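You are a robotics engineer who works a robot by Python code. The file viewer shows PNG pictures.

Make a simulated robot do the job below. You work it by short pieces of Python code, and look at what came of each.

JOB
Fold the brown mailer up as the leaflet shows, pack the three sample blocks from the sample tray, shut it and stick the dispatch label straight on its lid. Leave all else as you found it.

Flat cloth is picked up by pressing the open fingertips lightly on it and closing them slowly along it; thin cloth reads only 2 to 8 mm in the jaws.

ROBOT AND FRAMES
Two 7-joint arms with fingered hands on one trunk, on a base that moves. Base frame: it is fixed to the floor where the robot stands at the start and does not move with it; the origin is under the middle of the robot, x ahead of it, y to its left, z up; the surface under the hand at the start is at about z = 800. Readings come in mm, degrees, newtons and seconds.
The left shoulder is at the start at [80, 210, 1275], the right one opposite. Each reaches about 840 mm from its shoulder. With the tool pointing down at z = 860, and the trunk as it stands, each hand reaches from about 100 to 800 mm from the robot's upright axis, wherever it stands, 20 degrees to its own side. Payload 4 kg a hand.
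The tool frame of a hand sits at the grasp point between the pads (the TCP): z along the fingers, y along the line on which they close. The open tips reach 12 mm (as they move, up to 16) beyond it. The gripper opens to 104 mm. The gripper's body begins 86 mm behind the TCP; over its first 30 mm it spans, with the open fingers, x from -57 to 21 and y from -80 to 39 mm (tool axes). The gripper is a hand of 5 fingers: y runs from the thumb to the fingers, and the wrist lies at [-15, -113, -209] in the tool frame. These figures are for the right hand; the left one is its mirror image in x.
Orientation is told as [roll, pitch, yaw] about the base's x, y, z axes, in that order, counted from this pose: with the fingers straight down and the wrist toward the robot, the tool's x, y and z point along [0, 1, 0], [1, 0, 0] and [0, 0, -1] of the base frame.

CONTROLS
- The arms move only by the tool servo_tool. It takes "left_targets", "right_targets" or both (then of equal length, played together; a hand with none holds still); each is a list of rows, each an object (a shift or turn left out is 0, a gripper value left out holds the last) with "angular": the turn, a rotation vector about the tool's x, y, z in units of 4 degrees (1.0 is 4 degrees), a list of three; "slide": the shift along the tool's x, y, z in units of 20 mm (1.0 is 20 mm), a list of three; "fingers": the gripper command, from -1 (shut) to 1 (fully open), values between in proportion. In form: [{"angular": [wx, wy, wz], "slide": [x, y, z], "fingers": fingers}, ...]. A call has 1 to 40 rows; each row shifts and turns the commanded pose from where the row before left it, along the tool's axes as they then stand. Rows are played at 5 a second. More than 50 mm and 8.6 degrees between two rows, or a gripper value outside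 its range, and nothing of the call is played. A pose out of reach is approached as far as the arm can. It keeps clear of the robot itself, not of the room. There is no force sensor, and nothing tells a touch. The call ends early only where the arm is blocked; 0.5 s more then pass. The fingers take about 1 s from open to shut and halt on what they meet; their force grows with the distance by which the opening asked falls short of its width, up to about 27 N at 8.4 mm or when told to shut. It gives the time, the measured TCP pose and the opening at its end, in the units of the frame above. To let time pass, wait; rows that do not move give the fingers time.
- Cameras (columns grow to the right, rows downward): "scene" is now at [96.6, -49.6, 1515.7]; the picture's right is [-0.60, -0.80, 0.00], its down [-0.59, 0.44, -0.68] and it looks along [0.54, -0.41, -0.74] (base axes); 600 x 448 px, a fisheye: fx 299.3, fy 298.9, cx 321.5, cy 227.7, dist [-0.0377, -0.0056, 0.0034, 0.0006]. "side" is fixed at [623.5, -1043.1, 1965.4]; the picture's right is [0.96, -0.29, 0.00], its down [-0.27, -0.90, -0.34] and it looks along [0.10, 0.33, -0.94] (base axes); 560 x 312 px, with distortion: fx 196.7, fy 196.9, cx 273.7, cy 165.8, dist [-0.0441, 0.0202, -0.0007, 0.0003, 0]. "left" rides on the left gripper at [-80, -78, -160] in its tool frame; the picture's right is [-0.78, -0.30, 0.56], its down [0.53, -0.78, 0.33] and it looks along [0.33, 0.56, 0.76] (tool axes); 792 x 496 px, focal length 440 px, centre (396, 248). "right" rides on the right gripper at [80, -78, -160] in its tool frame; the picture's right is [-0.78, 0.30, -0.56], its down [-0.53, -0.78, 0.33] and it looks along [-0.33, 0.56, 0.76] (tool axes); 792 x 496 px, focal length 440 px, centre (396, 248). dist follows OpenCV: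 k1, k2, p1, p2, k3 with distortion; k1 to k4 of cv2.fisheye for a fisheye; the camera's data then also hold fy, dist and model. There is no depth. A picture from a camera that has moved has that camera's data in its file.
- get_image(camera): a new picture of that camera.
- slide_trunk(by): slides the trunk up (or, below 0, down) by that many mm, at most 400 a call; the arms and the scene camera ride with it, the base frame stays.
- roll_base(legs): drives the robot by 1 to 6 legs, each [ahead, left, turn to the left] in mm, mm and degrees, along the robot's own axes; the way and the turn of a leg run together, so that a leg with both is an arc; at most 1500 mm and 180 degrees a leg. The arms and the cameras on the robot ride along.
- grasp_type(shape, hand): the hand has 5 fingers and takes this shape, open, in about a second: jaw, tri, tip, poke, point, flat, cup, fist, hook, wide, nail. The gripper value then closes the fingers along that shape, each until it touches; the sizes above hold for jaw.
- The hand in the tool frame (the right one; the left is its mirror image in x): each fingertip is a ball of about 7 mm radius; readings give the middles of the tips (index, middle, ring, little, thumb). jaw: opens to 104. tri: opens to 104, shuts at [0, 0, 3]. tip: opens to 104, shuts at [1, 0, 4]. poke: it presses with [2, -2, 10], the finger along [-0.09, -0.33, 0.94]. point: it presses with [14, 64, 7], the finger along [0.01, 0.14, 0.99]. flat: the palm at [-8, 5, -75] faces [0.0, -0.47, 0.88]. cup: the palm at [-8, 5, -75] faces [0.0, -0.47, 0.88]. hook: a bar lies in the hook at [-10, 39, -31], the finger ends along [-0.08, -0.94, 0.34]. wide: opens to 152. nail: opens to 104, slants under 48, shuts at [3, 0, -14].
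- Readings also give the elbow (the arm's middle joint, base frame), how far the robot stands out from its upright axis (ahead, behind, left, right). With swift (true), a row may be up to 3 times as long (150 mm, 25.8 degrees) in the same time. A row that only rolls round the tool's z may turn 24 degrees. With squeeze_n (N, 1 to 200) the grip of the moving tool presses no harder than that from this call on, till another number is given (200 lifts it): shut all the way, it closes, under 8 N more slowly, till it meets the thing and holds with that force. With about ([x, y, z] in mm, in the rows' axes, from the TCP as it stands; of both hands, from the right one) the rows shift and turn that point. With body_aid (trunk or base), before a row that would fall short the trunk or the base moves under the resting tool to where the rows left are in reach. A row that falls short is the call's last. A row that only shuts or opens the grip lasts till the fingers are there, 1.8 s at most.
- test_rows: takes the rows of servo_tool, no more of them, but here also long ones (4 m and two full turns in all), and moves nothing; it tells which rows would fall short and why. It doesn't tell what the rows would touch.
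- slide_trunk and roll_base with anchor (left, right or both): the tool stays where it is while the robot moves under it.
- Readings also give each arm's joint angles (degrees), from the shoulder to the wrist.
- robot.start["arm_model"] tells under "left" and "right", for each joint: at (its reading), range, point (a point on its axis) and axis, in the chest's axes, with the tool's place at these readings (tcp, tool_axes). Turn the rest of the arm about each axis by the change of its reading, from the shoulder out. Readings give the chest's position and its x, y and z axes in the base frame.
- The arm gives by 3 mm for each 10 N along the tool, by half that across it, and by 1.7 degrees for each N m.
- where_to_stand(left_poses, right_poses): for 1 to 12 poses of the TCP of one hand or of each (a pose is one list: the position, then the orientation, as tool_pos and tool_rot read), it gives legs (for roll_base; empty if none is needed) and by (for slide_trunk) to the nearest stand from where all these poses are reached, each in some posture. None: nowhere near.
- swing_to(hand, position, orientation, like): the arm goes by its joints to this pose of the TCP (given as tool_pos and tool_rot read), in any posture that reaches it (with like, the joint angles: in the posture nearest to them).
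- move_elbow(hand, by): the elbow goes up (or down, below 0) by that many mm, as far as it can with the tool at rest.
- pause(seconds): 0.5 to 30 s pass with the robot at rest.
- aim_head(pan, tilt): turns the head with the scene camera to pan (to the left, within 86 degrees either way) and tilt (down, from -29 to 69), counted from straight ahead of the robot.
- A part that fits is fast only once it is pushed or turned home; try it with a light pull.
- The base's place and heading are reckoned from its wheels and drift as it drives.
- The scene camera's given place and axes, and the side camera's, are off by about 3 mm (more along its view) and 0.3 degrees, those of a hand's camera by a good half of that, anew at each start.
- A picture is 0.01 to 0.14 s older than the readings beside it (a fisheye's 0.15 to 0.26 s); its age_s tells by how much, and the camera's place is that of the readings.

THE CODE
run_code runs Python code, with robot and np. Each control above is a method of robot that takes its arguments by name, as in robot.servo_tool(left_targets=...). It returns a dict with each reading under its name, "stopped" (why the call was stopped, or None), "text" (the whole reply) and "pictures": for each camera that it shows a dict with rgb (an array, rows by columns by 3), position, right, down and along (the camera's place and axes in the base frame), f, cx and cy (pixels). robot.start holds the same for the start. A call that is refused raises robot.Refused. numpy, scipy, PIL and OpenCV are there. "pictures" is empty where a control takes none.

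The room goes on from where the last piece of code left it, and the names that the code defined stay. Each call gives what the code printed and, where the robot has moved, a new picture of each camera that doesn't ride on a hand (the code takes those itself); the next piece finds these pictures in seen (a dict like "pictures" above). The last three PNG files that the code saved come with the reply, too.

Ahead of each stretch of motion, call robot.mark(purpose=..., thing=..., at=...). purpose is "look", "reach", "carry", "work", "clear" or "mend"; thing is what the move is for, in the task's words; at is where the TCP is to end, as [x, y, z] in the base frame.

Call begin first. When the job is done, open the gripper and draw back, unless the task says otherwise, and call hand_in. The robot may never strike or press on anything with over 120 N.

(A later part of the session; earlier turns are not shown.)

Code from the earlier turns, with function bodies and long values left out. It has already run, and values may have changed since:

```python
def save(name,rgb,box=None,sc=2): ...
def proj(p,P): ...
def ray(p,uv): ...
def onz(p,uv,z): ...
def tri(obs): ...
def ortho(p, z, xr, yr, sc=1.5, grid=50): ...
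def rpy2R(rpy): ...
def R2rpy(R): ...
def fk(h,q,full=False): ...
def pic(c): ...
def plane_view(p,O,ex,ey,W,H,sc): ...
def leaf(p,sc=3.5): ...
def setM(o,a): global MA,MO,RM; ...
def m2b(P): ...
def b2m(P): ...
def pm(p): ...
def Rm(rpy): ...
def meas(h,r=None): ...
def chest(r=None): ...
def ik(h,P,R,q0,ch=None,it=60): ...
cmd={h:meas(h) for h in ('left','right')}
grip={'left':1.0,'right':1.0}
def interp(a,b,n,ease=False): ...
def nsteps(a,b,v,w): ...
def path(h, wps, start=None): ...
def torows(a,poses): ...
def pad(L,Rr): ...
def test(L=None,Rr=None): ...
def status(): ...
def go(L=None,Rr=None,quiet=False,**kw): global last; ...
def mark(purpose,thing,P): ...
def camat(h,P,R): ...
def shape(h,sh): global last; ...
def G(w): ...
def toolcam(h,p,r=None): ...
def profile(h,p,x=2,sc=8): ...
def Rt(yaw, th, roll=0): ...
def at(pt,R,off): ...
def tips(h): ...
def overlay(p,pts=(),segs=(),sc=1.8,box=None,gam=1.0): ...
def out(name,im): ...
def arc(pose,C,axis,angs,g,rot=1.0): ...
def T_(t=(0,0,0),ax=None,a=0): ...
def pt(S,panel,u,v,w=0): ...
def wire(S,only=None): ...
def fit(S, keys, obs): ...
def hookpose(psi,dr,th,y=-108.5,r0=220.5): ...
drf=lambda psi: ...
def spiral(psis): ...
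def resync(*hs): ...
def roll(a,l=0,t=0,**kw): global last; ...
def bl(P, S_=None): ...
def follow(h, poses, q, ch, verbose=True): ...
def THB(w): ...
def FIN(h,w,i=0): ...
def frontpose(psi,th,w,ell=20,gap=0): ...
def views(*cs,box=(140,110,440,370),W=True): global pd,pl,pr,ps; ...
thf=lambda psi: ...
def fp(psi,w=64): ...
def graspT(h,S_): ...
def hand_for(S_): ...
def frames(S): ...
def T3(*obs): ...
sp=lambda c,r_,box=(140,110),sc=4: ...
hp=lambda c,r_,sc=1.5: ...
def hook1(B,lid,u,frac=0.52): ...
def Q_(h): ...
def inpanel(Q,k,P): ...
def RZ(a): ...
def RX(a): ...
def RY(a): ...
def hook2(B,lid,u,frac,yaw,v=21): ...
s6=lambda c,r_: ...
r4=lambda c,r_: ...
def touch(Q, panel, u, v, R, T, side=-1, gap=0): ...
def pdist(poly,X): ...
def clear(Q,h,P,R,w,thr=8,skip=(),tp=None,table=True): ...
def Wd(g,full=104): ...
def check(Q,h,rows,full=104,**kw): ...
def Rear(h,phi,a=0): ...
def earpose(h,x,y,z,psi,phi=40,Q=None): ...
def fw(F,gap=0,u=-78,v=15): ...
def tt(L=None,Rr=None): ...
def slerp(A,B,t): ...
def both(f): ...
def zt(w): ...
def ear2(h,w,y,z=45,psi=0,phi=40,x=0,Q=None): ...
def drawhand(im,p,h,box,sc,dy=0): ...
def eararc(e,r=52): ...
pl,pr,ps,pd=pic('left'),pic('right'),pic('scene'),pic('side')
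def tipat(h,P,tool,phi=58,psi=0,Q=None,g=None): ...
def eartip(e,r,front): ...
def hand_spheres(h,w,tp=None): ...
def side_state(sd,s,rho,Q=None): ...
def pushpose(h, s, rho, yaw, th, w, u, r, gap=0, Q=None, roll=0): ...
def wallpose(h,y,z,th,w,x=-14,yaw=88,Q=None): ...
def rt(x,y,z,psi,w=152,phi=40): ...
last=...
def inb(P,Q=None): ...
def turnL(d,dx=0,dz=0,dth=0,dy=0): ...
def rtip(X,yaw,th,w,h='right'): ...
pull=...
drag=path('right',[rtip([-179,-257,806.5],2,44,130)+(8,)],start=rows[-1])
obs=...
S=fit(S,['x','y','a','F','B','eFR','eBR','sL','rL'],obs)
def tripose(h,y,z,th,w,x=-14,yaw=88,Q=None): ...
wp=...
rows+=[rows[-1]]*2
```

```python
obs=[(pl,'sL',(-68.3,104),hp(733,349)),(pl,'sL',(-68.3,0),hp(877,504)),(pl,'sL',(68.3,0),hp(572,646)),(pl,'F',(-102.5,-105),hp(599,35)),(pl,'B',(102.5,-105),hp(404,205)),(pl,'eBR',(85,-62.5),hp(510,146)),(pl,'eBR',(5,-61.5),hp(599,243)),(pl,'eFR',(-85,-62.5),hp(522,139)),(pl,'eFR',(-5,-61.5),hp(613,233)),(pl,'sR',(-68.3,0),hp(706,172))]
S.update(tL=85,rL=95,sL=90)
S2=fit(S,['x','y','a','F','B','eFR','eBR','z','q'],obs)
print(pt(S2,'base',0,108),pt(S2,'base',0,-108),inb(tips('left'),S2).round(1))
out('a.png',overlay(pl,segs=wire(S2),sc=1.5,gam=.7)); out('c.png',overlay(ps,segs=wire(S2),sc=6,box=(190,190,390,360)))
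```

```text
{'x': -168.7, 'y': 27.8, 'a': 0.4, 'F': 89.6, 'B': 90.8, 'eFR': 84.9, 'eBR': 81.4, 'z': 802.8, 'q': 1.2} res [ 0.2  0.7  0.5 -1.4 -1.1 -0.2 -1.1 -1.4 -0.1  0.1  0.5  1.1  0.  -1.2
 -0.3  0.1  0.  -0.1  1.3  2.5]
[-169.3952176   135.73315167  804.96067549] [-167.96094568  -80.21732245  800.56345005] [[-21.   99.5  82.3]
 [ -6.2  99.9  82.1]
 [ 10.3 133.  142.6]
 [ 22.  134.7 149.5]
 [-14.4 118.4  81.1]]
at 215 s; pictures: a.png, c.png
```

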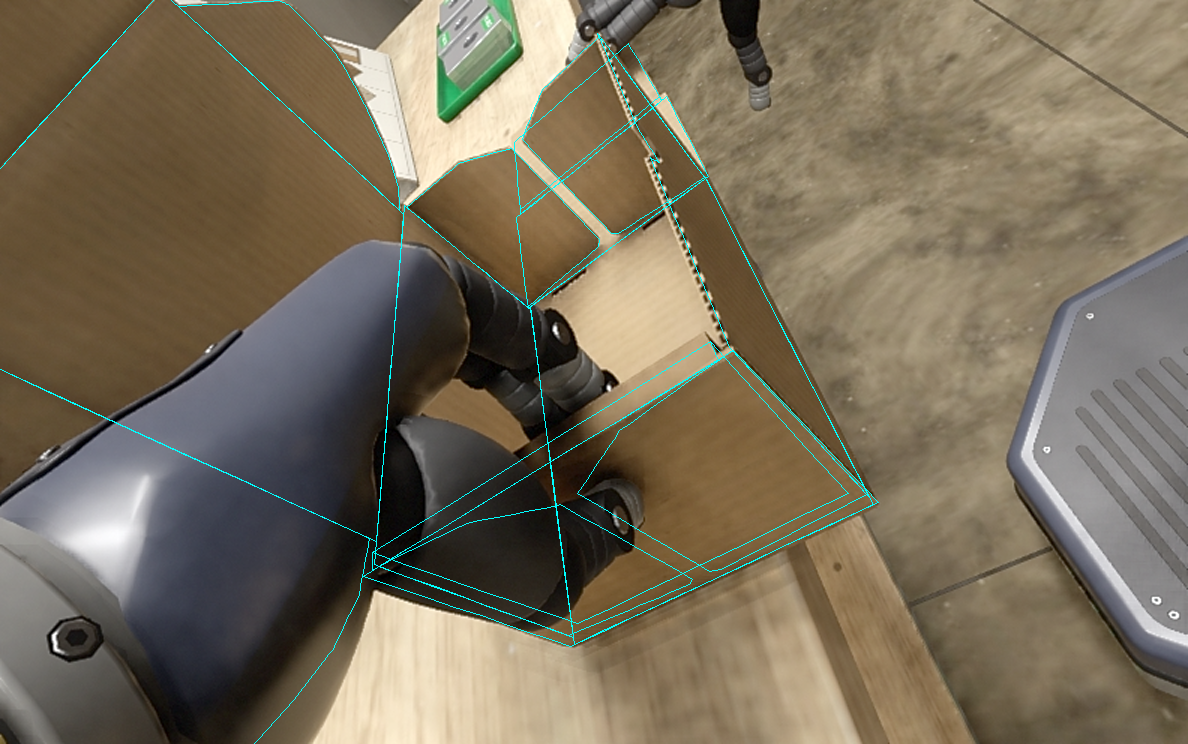

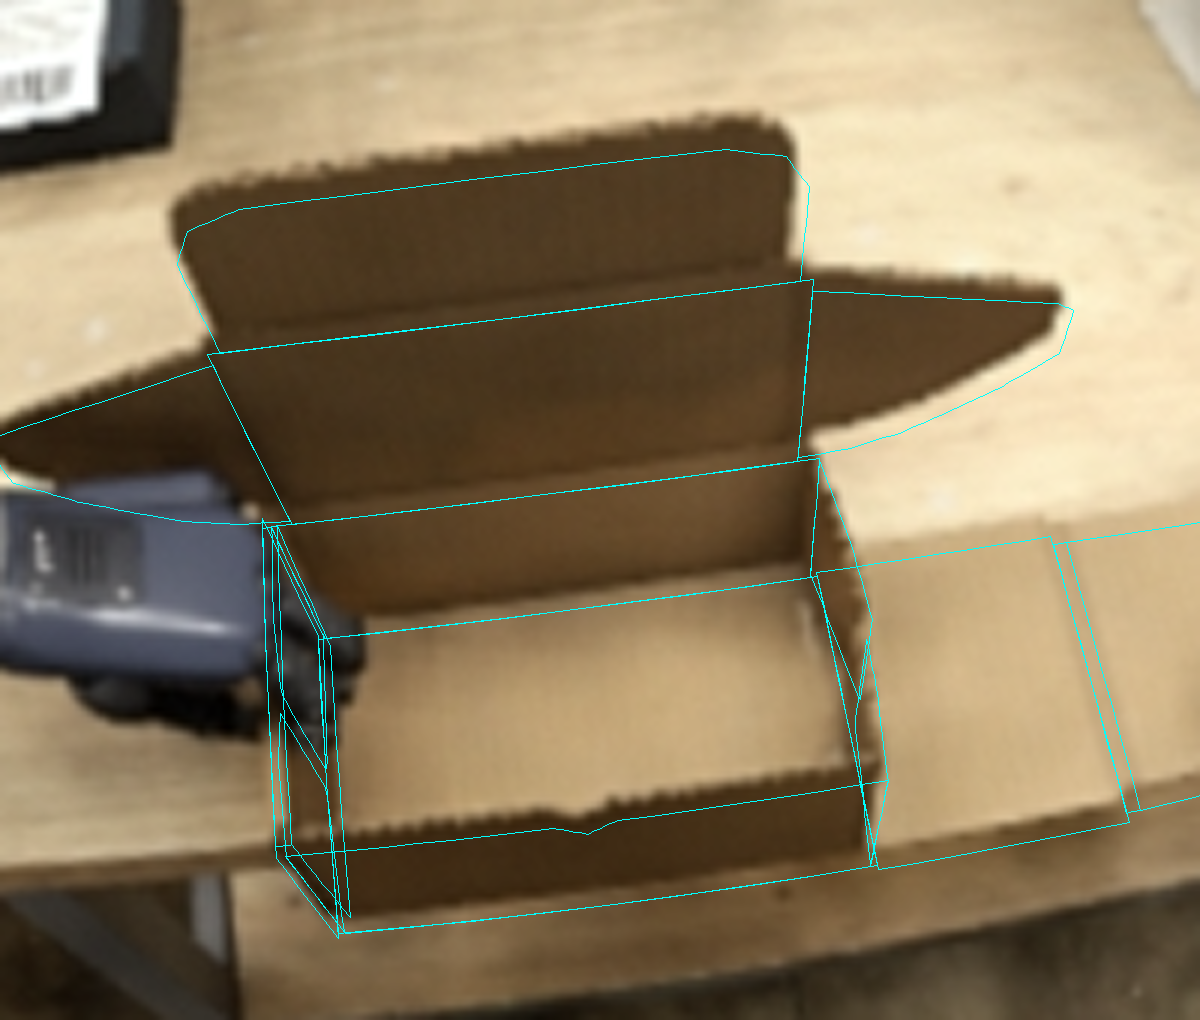

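```python
Pl0,Rl0=cmd['left']
def lz(dz,g=None): return (Pl0+[0,0,dz],Rl0,grip['left'] if g is None else g)
mark('work','left roll-over panel of the mailer',lz(-18)[0])
go([lz(-3),lz(-7),lz(-11),lz(-14)],None,squeeze_n=8)
print(last['left_fingertips'])
views('left','scene',box=(160,160,460,420),W=False); out('c.png',overlay(pl,sc=4,box=(330,180,620,420),gam=.6))
```

```text
left pos [-182.8  140.   876.7] rpy [  0.1 -10.  -87.3] err [-2.4  4.   3.7] [ 0.  -0.1 -0.1] w 14.5 tri q [-102  -35   90   99 -101   81  109]
right pos [-229.8 -246.2  754.9] rpy [  0.6 -44.8   1.5] err [-1.   2.   2.7] [ 0.5 -0.8 -0.1] w 129.2 wide q [  73  -32    2   80   94  -75 -131]
[[-8.0, 11.1, 3.8], [8.7, 13.0, 3.4], [25.1, -3.8, -66.7], [37.1, -5.1, -69.8], [0.0, -7.1, 0.7]]
at 216 s; pictures: scene, side, a.png, b.png, c.png
```

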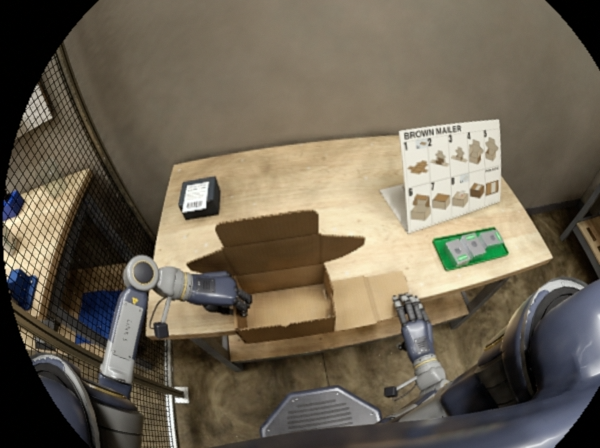

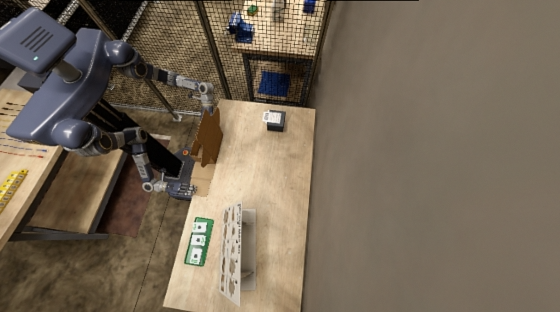

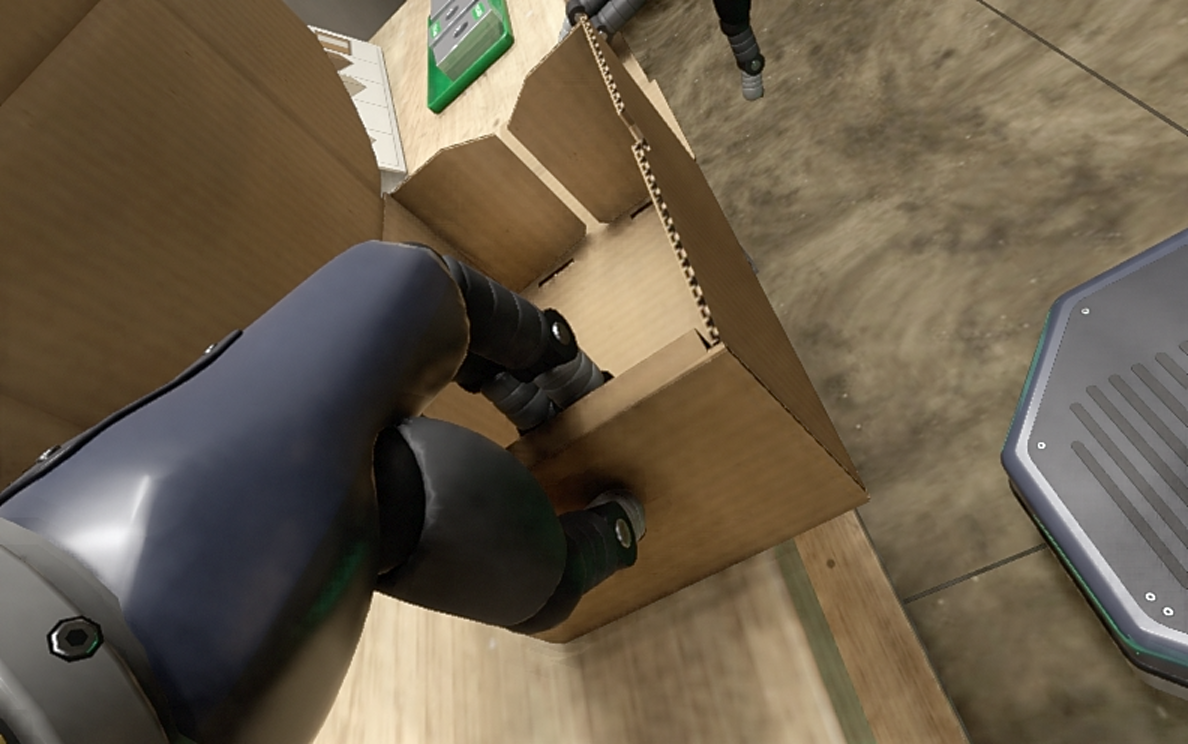

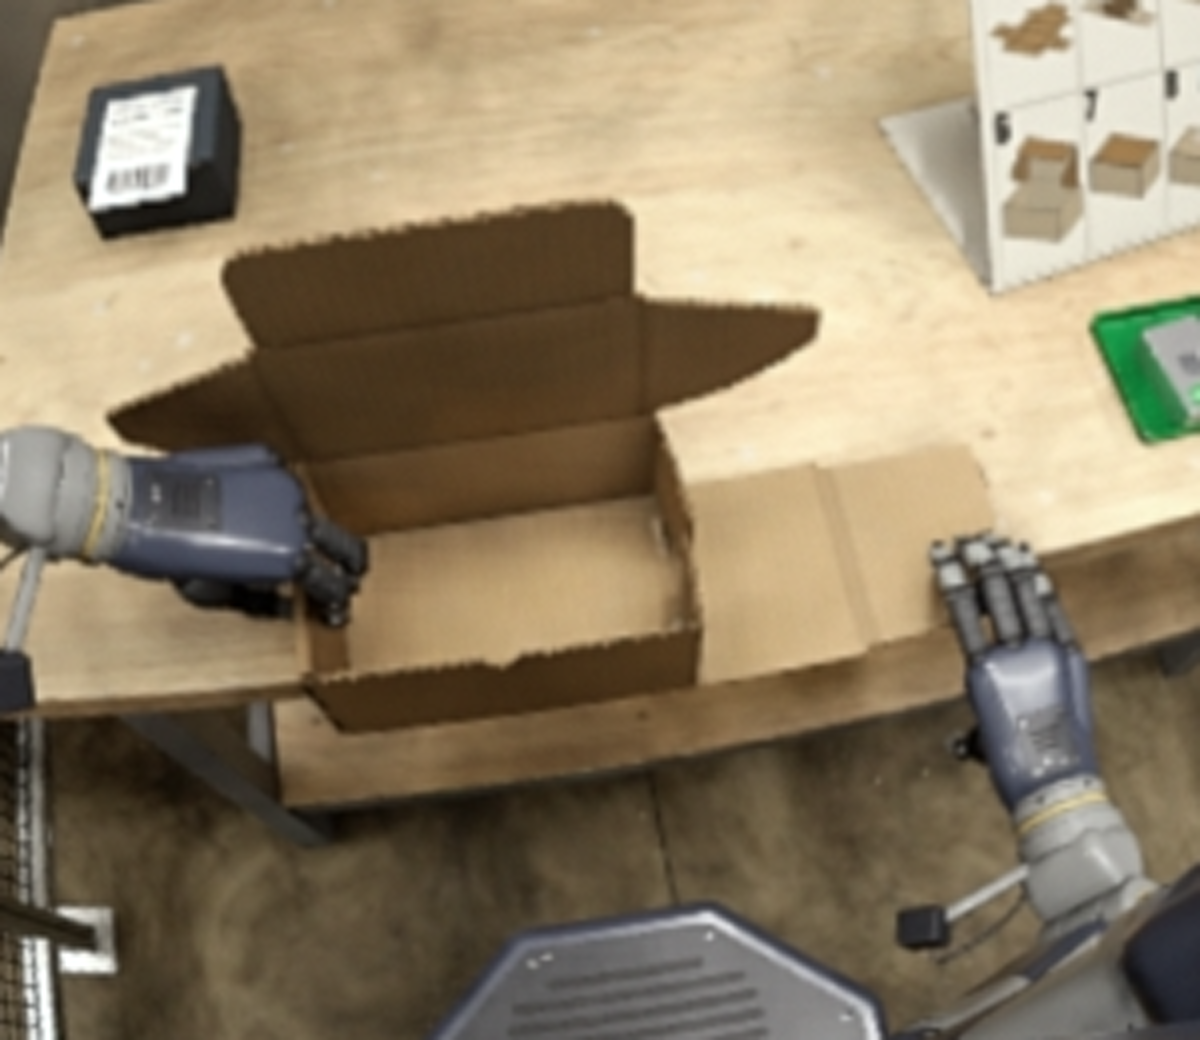

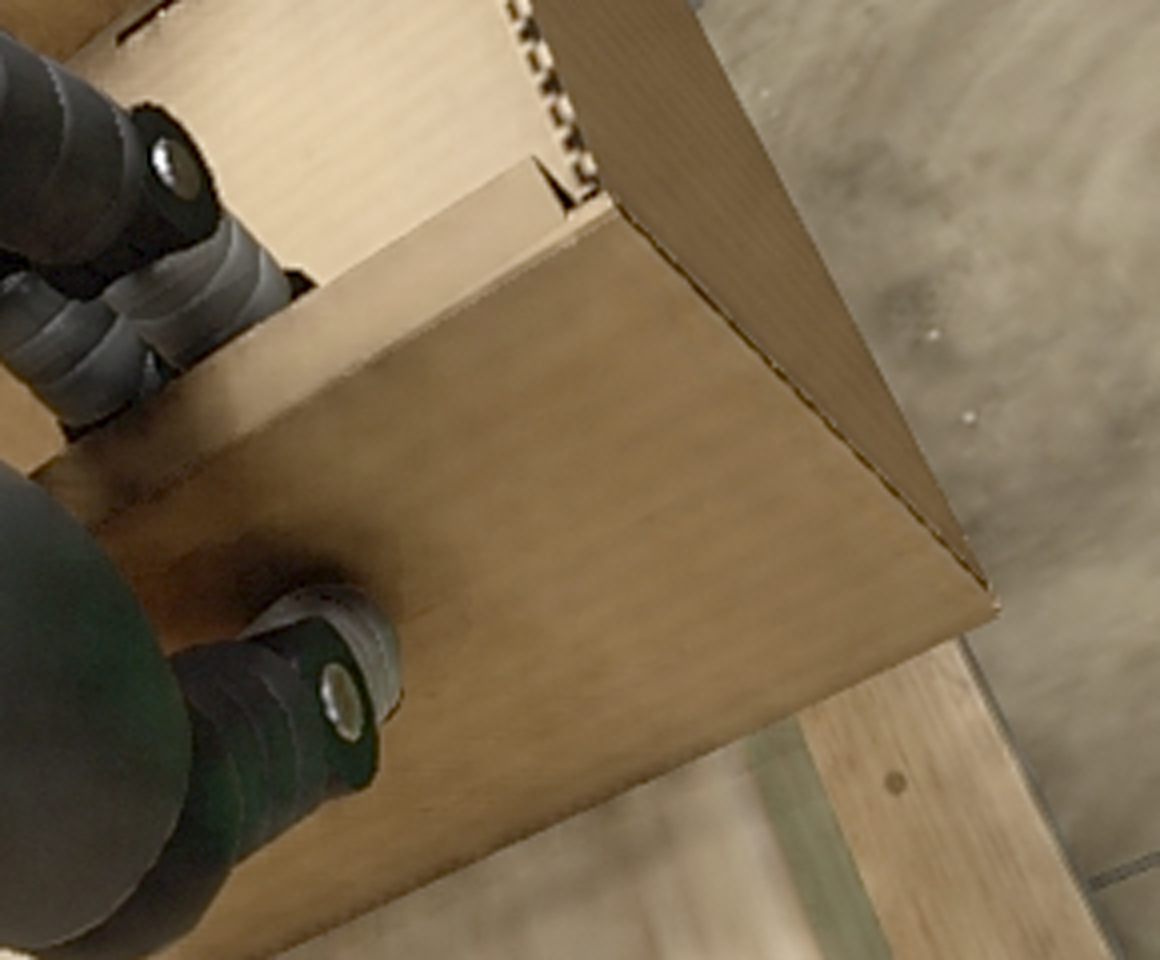

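```python
go([lz(-17),lz(-20),lz(-20)],None); print(last['left_fingertips'])
go([lz(-19,G(22)),lz(-17,G(32)),lz(-12,G(34)),lz(-6,G(34)),lz(-3,G(34))],None)
print(last['left_fingertips'])
views('left','scene',box=(160,160,460,420),W=False); out('c.png',overlay(pl,sc=4,box=(330,180,620,420),gam=.6))
```

```text
left pos [-181.1  138.7  874.8] rpy [  0.8 -10.2 -87.5] err [-0.7  2.7  7.8] [-0.2 -0.8 -0.1] w 14.2 tri q [-101  -34   90   99 -102   82  108]
right pos [-229.  -246.3  754.5] rpy [  0.6 -44.8   1.5] err [-0.2  2.   2.3] [ 0.5 -0.8 -0.1] w 129.8 wide q [  73  -32    2   79   94  -75 -131]
[[-7.8, 11.9, 3.6], [9.0, 12.4, 2.5], [25.1, -3.8, -66.7], [37.1, -5.1, -69.8], [0.1, -9.1, 1.4]]
left pos [-182.1  139.1  883.6] rpy [  0.   -9.8 -87.4] err [-1.6  3.2 -0.4] [ 0.2  0.  -0.2] w 35.9 tri q [-103  -35   92  100 -101   82  110]
right pos [-228.7 -246.2  754.6] rpy [  0.6 -44.8   1.5] err [0.2 2.  2.4] [ 0.5 -0.8 -0.1] w 128.7 wide q [  73  -32    2   80   94  -75 -131]
[[-9.3, 25.3, 3.8], [8.7, 24.9, 3.9], [24.5, -6.3, -58.0], [36.4, -9.1, -64.7], [0.1, -24.7, 1.4]]
at 218 s; pictures: scene, side, a.png, b.png, c.png
```

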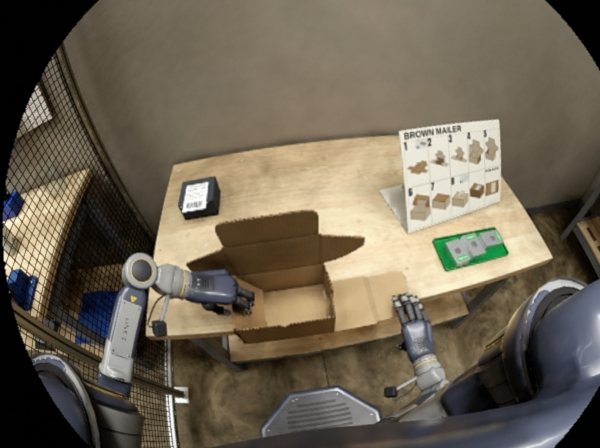

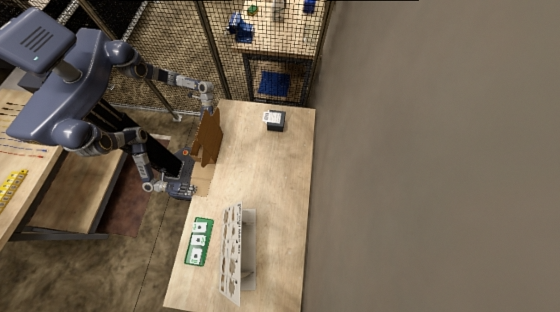

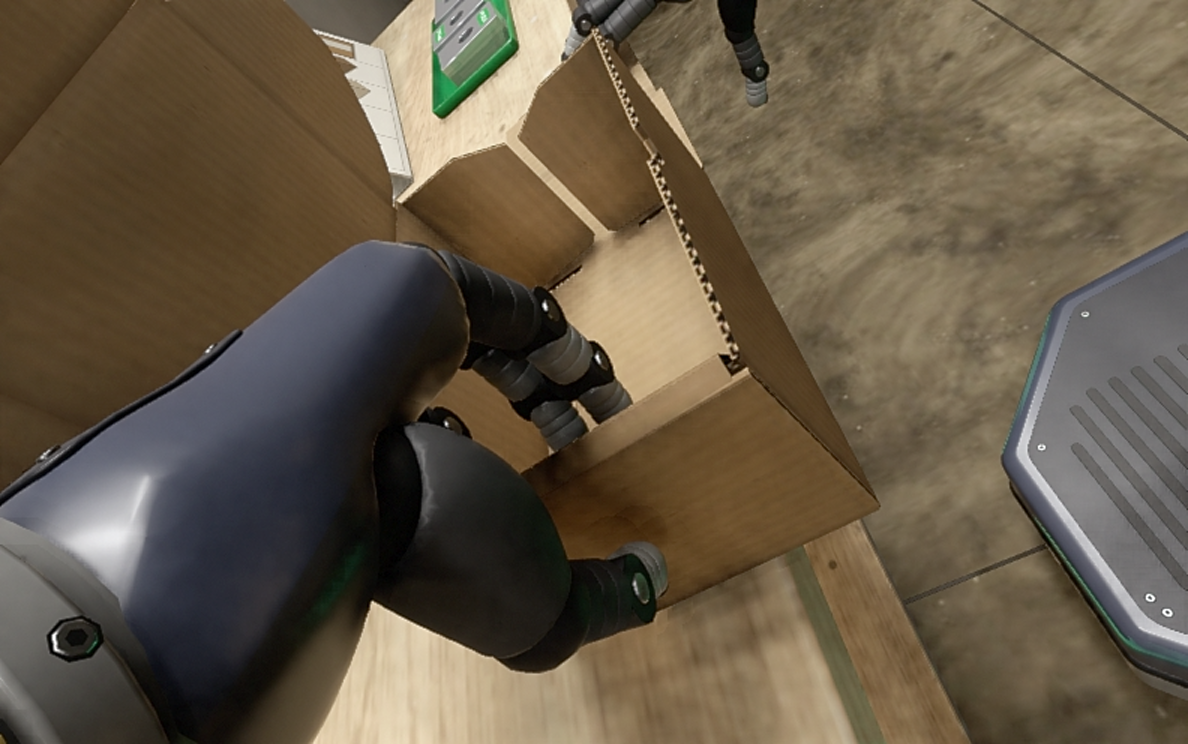

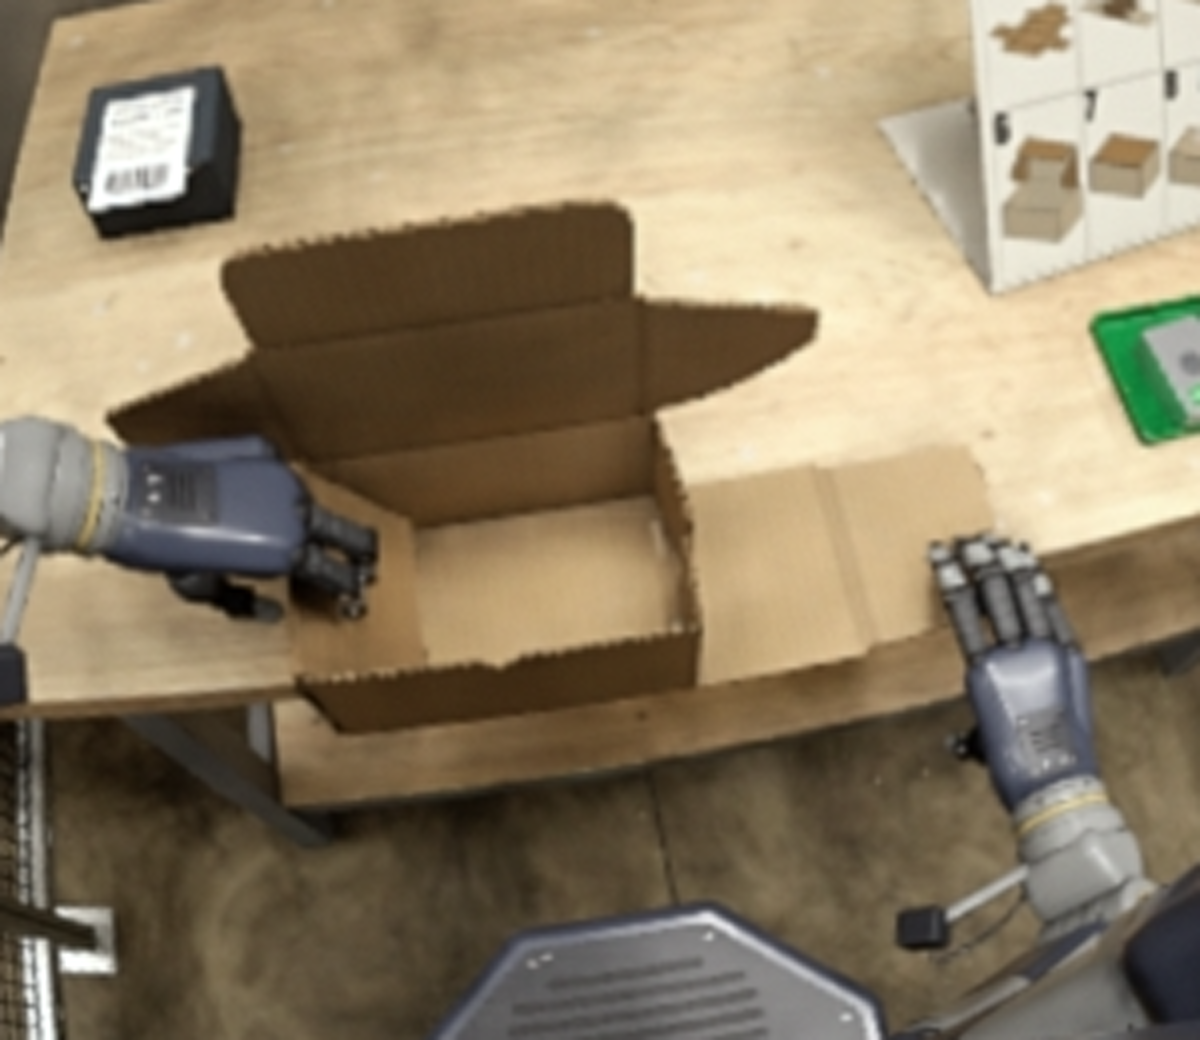

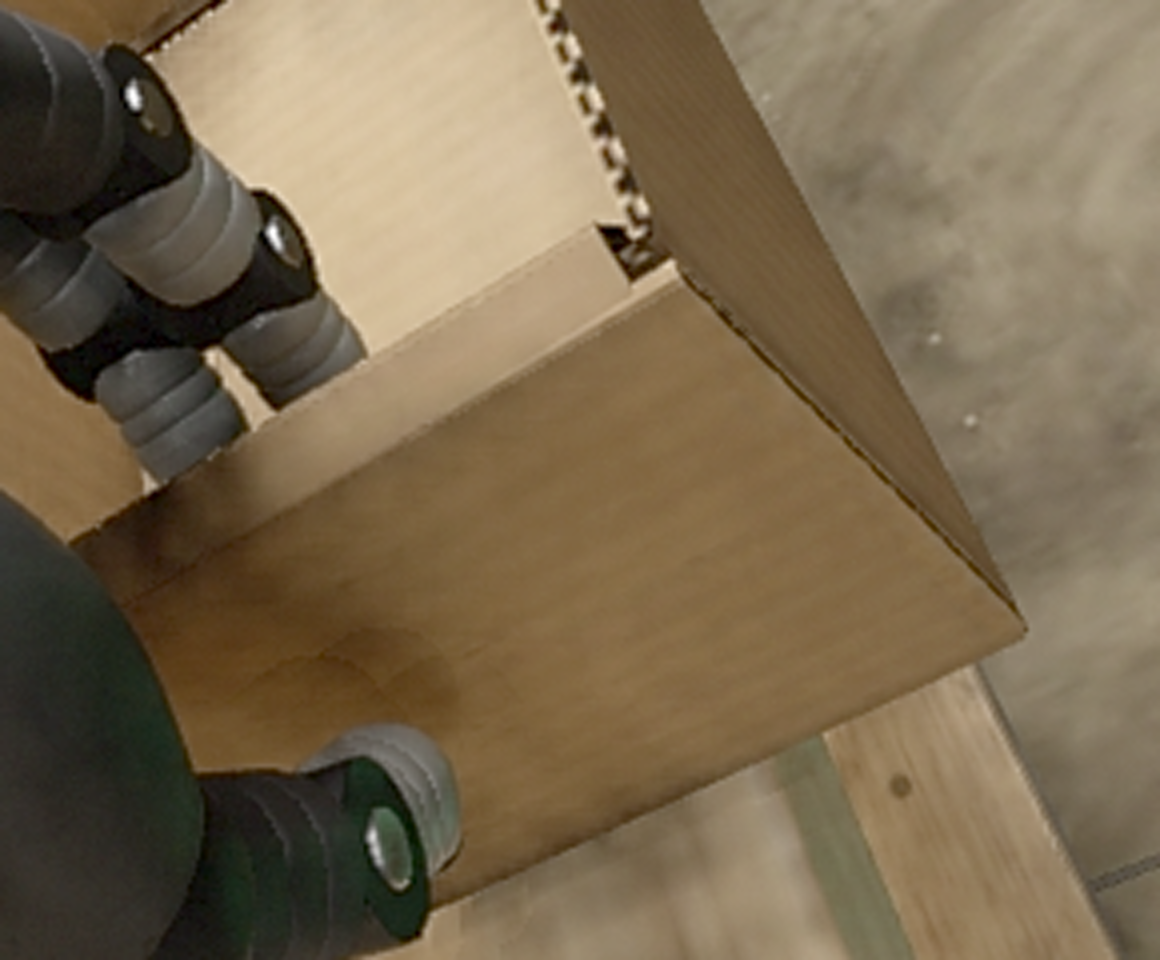

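```python
rows=[lz(-3,G(28)),lz(-4,G(22)),lz(-5.5,G(16)),lz(-7,G(10)),lz(-8.5,G(4)),lz(-10,-1),lz(-11.5,-1),lz(-13,-1),lz(-14.5,-1),lz(-15.5,-1)]
mark('work','left roll-over panel of the mailer',rows[-1][0])
go(rows,None,squeeze_n=200)
print(last['left_fingertips']); print(inb(tips('left')).round(1))
views('left','scene',box=(160,160,460,420),W=False); out('c.png',overlay(pl,sc=4,box=(330,180,620,420),gam=.6))
```

```text
left pos [-181.9  140.7  879.9] rpy [  0.3 -10.5 -87.2] err [-1.5  4.8  8.4] [-0.5 -0.3  0.1] w 13.7 tri q [-102  -35   91   99 -100   82  109]
right pos [-229.2 -246.1  754.6] rpy [  0.6 -44.8   1.5] err [-0.3  2.1  2.4] [ 0.5 -0.8 -0.1] w 129.6 wide q [  73  -32    2   79   94  -75 -131]
[[-8.0, 11.4, 2.4], [10.0, 13.0, 1.8], [24.9, -5.0, -65.7], [36.7, -6.8, -71.0], [-1.1, -5.7, -1.4]]
[[-21.   96.4  76.6]
 [ -3.   95.6  77.6]
 [ 10.5 126.1 140.7]
 [ 22.2 129.3 145.7]
 [-14.8 114.2  77.2]]
at 221 s; pictures: scene, side, a.png, b.png, c.png
```

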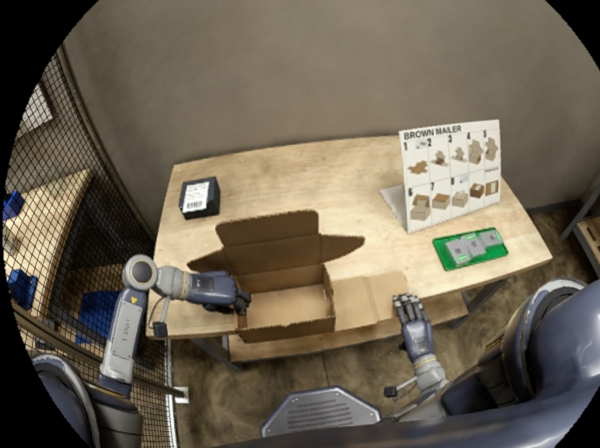

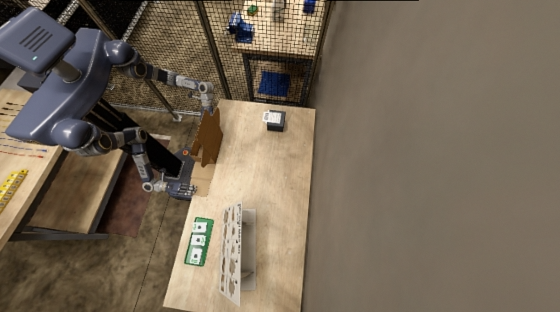

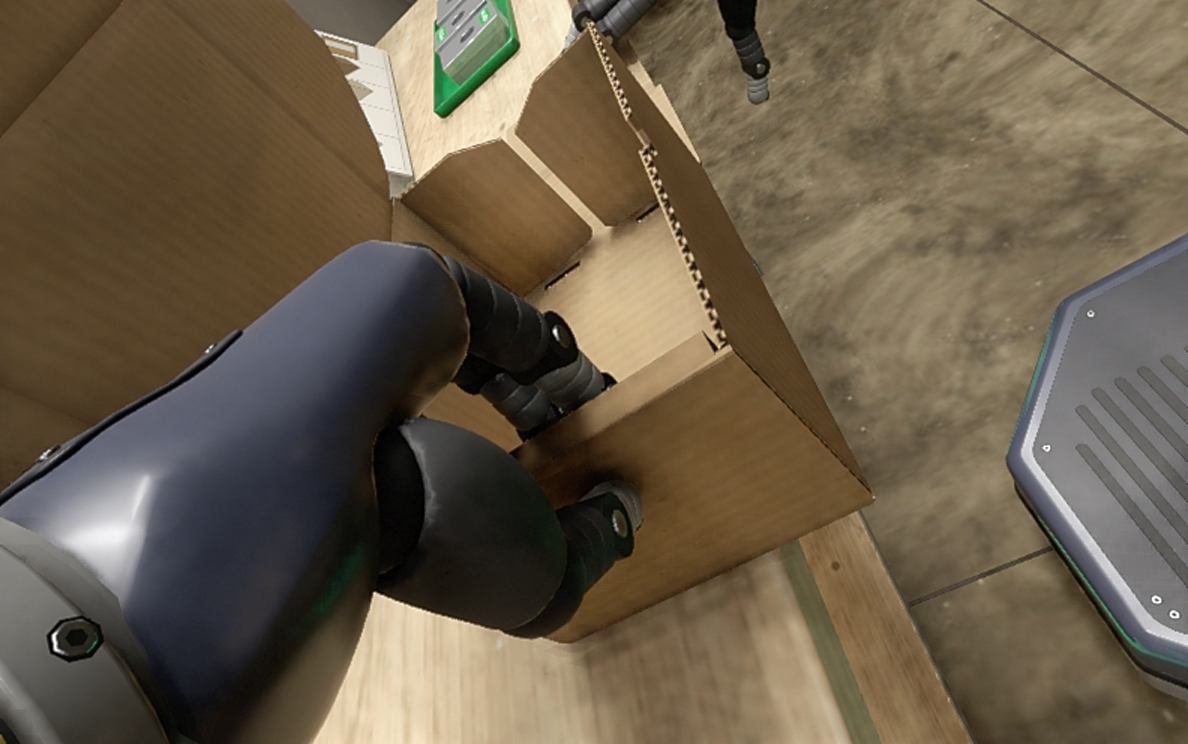

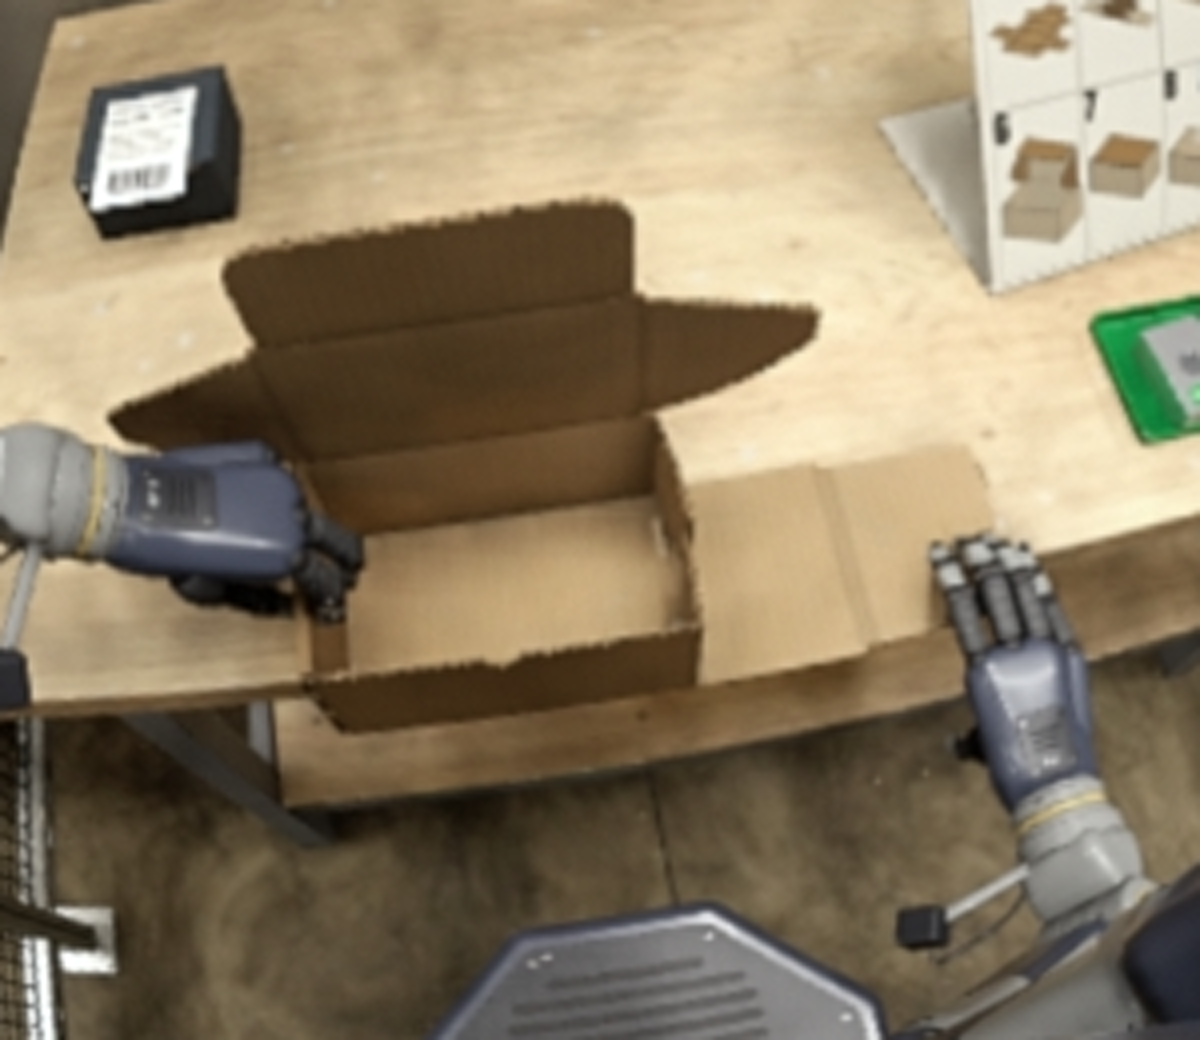

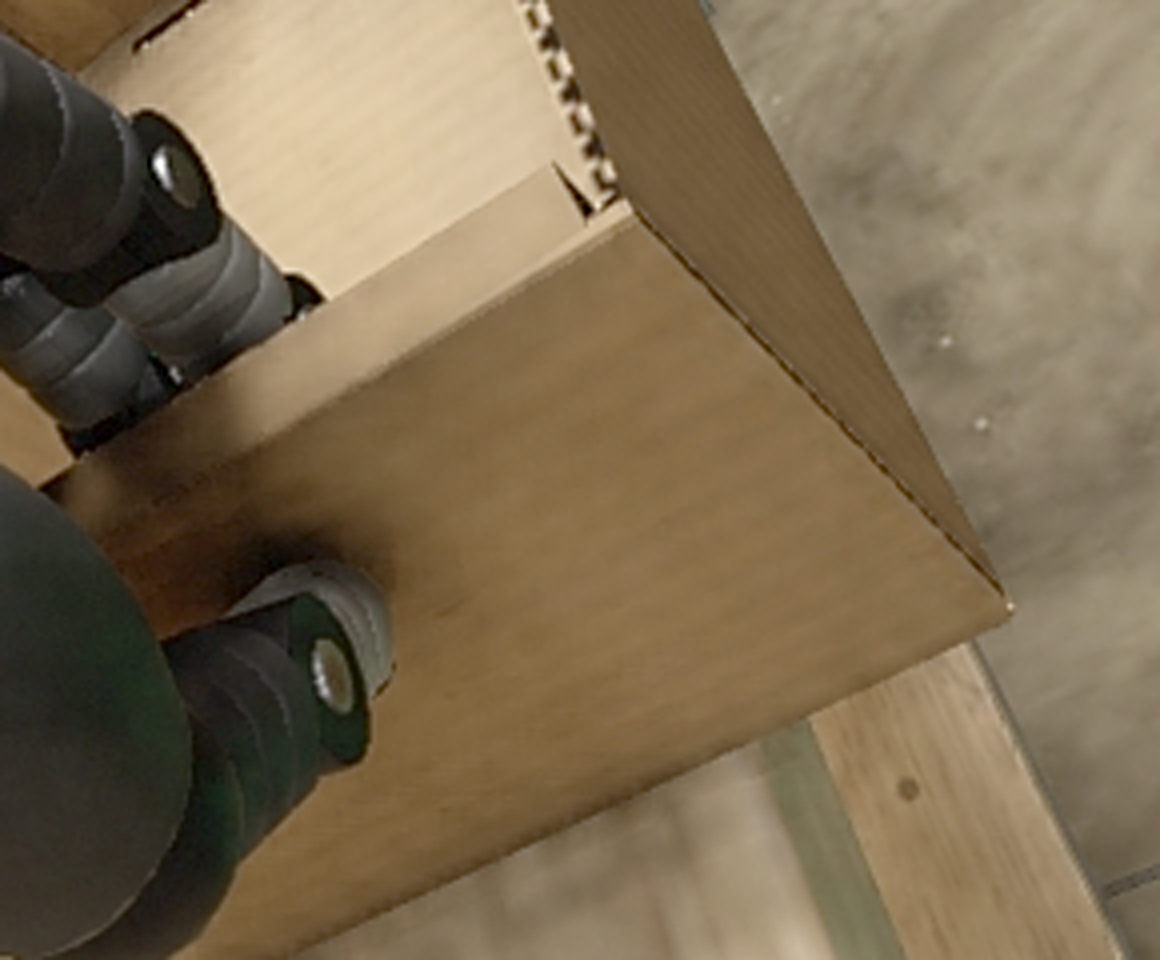

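```python
obs=[(pl,'sL',(-68.3,104),hp(732,348)),(pl,'sL',(-68.3,0),hp(874,500)),(pl,'sL',(68.3,0),hp(568,643)),(pl,'F',(-102.5,-105),hp(590,23)),(pl,'B',(102.5,-105),hp(394,199)),(pl,'eBR',(85,-62.5),hp(501,137)),(pl,'eBR',(5,-61.5),hp(592,235)),(pl,'eFR',(-85,-62.5),hp(514,130)),(pl,'eFR',(-5,-61.5),hp(606,225)),(pl,'sR',(-68.3,0),hp(701,163)),(pl,'sR',(-68.3,-104),hp(661,84))]
S.update(z=802,sL=90,p=0,q=0)
S2=fit(S,['x','y','a','F','B','eFR','eBR','z'],obs)
S=fit(S,['x','y','a','F','B','eFR','eBR'],obs)
print(inb(tips('left')).round(1))
Sp=dict(S)
stg=[(0,0,-1,63,130,-47,148),(6,8,-3,63,126,-46,148),(16,16,-10,63,118,-42,147),(27,22,-24,62,108,-38,146),(39,24,-40,60,97,-32,145),(52,25,-56,56,85,-26,145),(66,25,-72,51,74,-22,145),(78,25,-84,46,65,-21,145),(86,22,-90,43,58,-21,146)]
Pa,Ra,ga,_=pushpose('right',*stg[0],gap=9,Q=Sp); print(Pa,clear(Sp,'right',Pa,Ra,130,thr=15),pt(S,'rR',-63,-38))
rows=path('right',[rtip([-186,-255,820],2,45,130)+(12,),rtip([-243,-246,818],2,51,130)+(25,),rtip([-250,-240,785],2,60,130)+(20,),(Pa+[-20,0,0],Ra,ga,15),(Pa,Ra,ga,10)])
check(Sp,'right',rows,full=152,thr=8); print(len(rows),tt(None,rows))
out('a.png',overlay(pl,segs=wire(S),sc=1.5,gam=.7)); out('b.png',overlay(pr,segs=wire(S),sc=1.5,gam=.7))
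```

```text
{'x': -169.1, 'y': 29.4, 'a': 0.5, 'F': 89.8, 'B': 90.4, 'eFR': 84.0, 'eBR': 80.8, 'z': 802.3} res [-1.4 -0.8  1.5 -1.  -1.4  0.7 -0.3 -0.7 -0.1 -0.1  0.3  1.   0.4 -1.4
 -0.2  0.   1.1 -0.2  1.6  2.7  0.1  1.3]
{'x': -169.0, 'y': 29.2, 'a': 0.5, 'F': 89.8, 'B': 90.4, 'eFR': 83.9, 'eBR': 80.6} res [-1.4 -0.7  1.4 -1.1 -1.3  0.5 -0.1 -0.5  0.1  0.   0.4  1.1  0.4 -1.4
 -0.   0.1  1.1 -0.2  1.6  2.9  0.1  1.5]
[[-19.5  99.6  77.6]
 [ -1.5  98.9  78.6]
 [ 11.9 129.5 141.7]
 [ 23.5 132.7 146.7]
 [-13.3 117.4  78.2]]
[-241.24742324 -234.39875901  704.54199701] {'rR': ('ring', 10)} [-229.85147859 -227.32753512  802.        ]
r 0 [-232 -247  759] 130 {'rR': ('index', 3), 'table': ('index', 6)}
11 every row is in reach
at 221 s; pictures: scene, side, a.png, b.png
```

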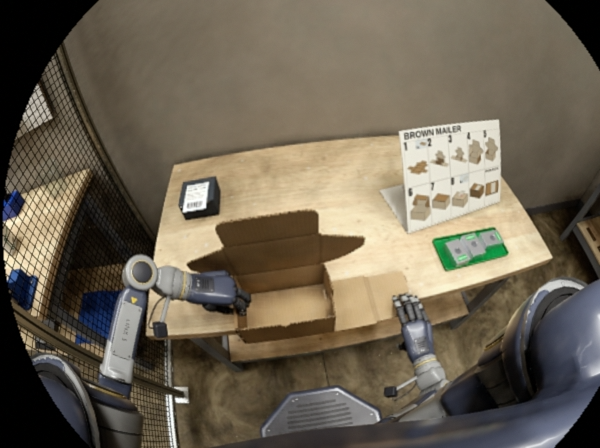

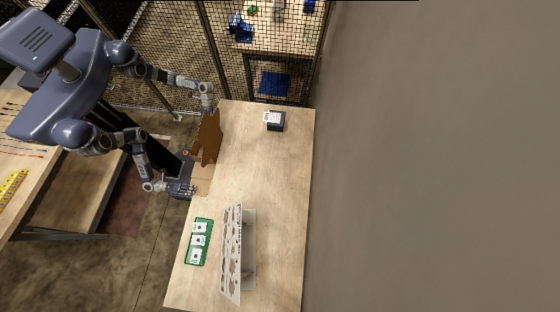

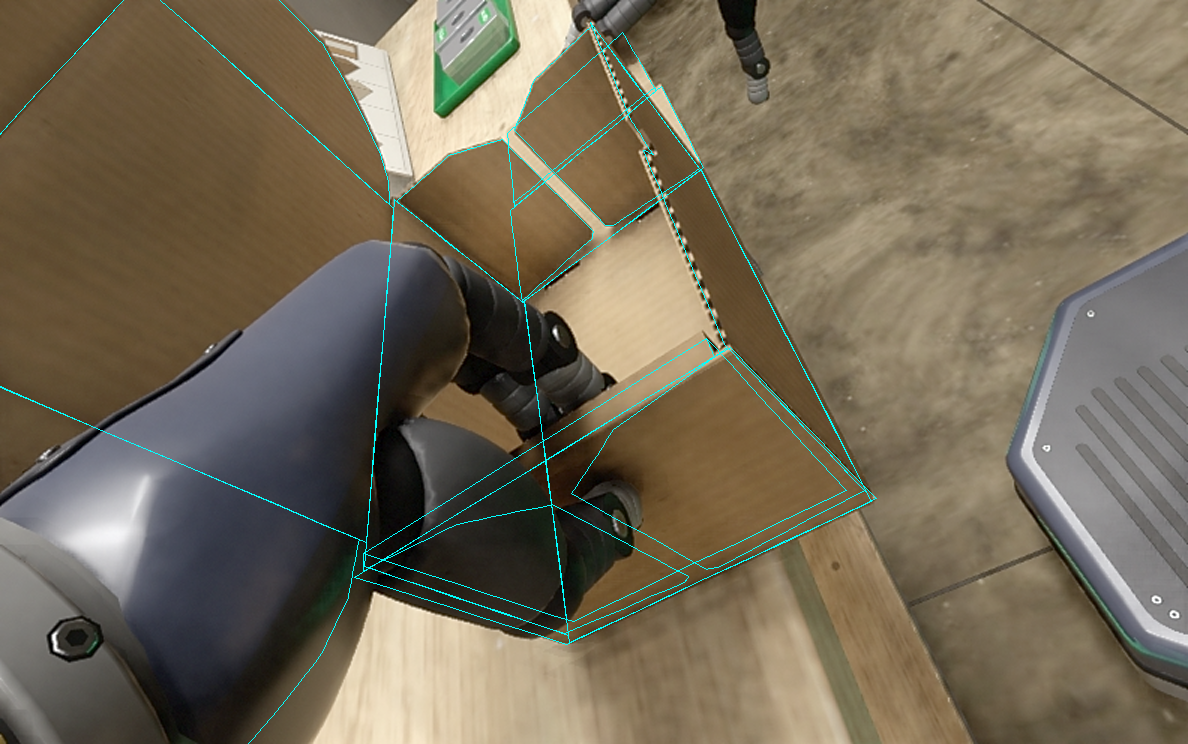

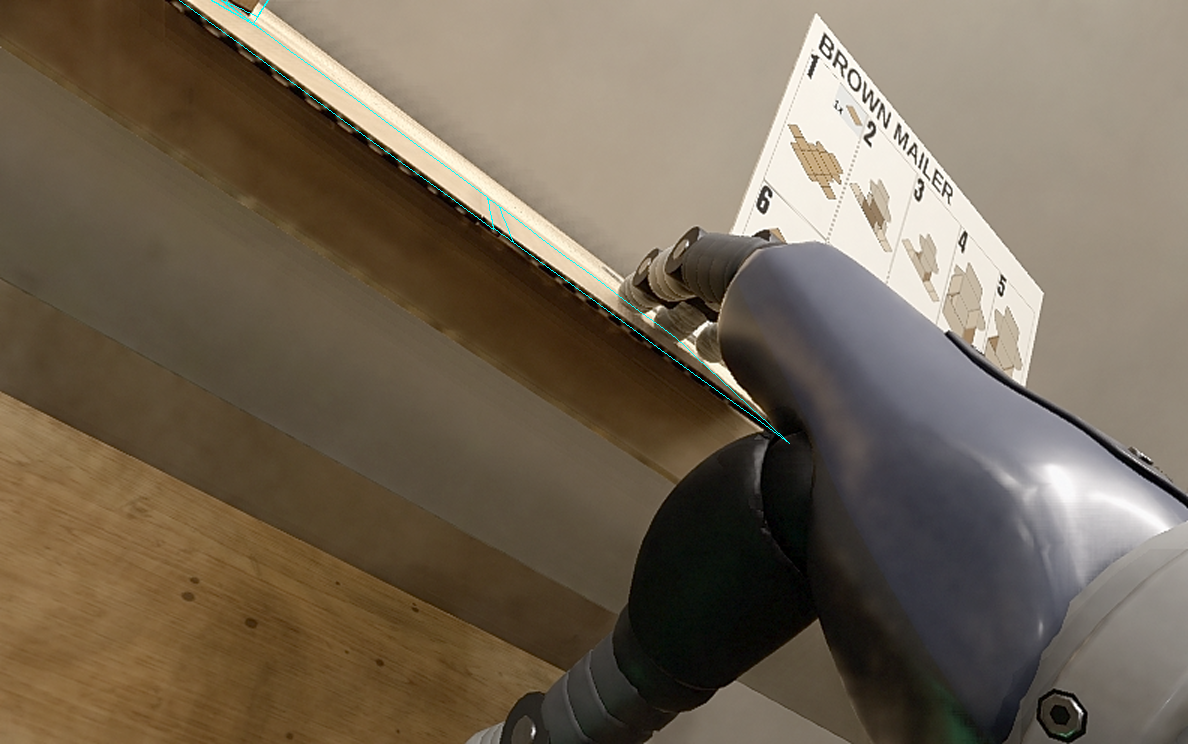

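```python
stg=[(0,0,-1,63,130,-43,148),(6,8,-3,63,126,-42,148),(16,16,-10,63,118,-40,147),(27,22,-24,62,108,-37,146),(39,24,-40,60,97,-32,145),(52,25,-56,56,85,-26,145),(66,25,-72,51,74,-22,145),(78,25,-84,46,65,-21,145),(86,22,-90,43,58,-21,146)]
Pa,Ra,ga,_=pushpose('right',*stg[0],gap=9,Q=Sp); print(clear(Sp,'right',Pa,Ra,130,thr=15))
rows=path('right',[rtip([-186,-255,820],2,45,130)+(12,),rtip([-243,-246,818],2,51,130)+(25,),rtip([-250,-240,785],2,60,130)+(20,),(Pa+[-22,0,0],Ra,ga,15),(Pa,Ra,ga,11)])
lift=path('right',[pushpose('right',*s_,Q=Sp)[:3]+(14,) for s_ in stg[:5]],start=rows[-1])
Lr=[lz(-14),lz(-12.5),lz(-12)]; Lr+=[Lr[-1]]*(len(rows)-3)
print(tt(None,rows+lift))
mark('reach','right side panel of the mailer',Pa)
if go(Lr,rows,quiet=True):
    mark('work','right side wall of the mailer',lift[-1][0])
    go(None,lift)
S.update(side_state('R',39,24,Sp)); print(last['right_fingertips'])
views('left','right','scene',box=(160,160,460,420))
```

```text
{'rR': ('ring', 10), 'table': ('middle', 14)}
every row is in reach
left pos [-180.9  138.7  879.7] rpy [  0.  -10.1 -87.3] err [-0.4  2.7  4.7] [-0.1 -0.  -0.1] w 13.6 tri q [-102  -35   91   99 -100   82  109]
right pos [-218.9 -211.2  852.3] rpy [ -0.1 -60.1  40.5] err [-0.   1.2  0.3] [ 0.  -0.1 -0.1] w 96.6 wide q [  55  -15    7   79   93 -105 -115]
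[[5.9, 54.0, 4.2], [-11.0, 54.9, 3.7], [-27.2, 56.0, 0.5], [-41.9, 53.4, -17.3], [-0.5, -57.0, 2.0]]
at 227 s; pictures: scene, side, a.png, b.png, c.png
```

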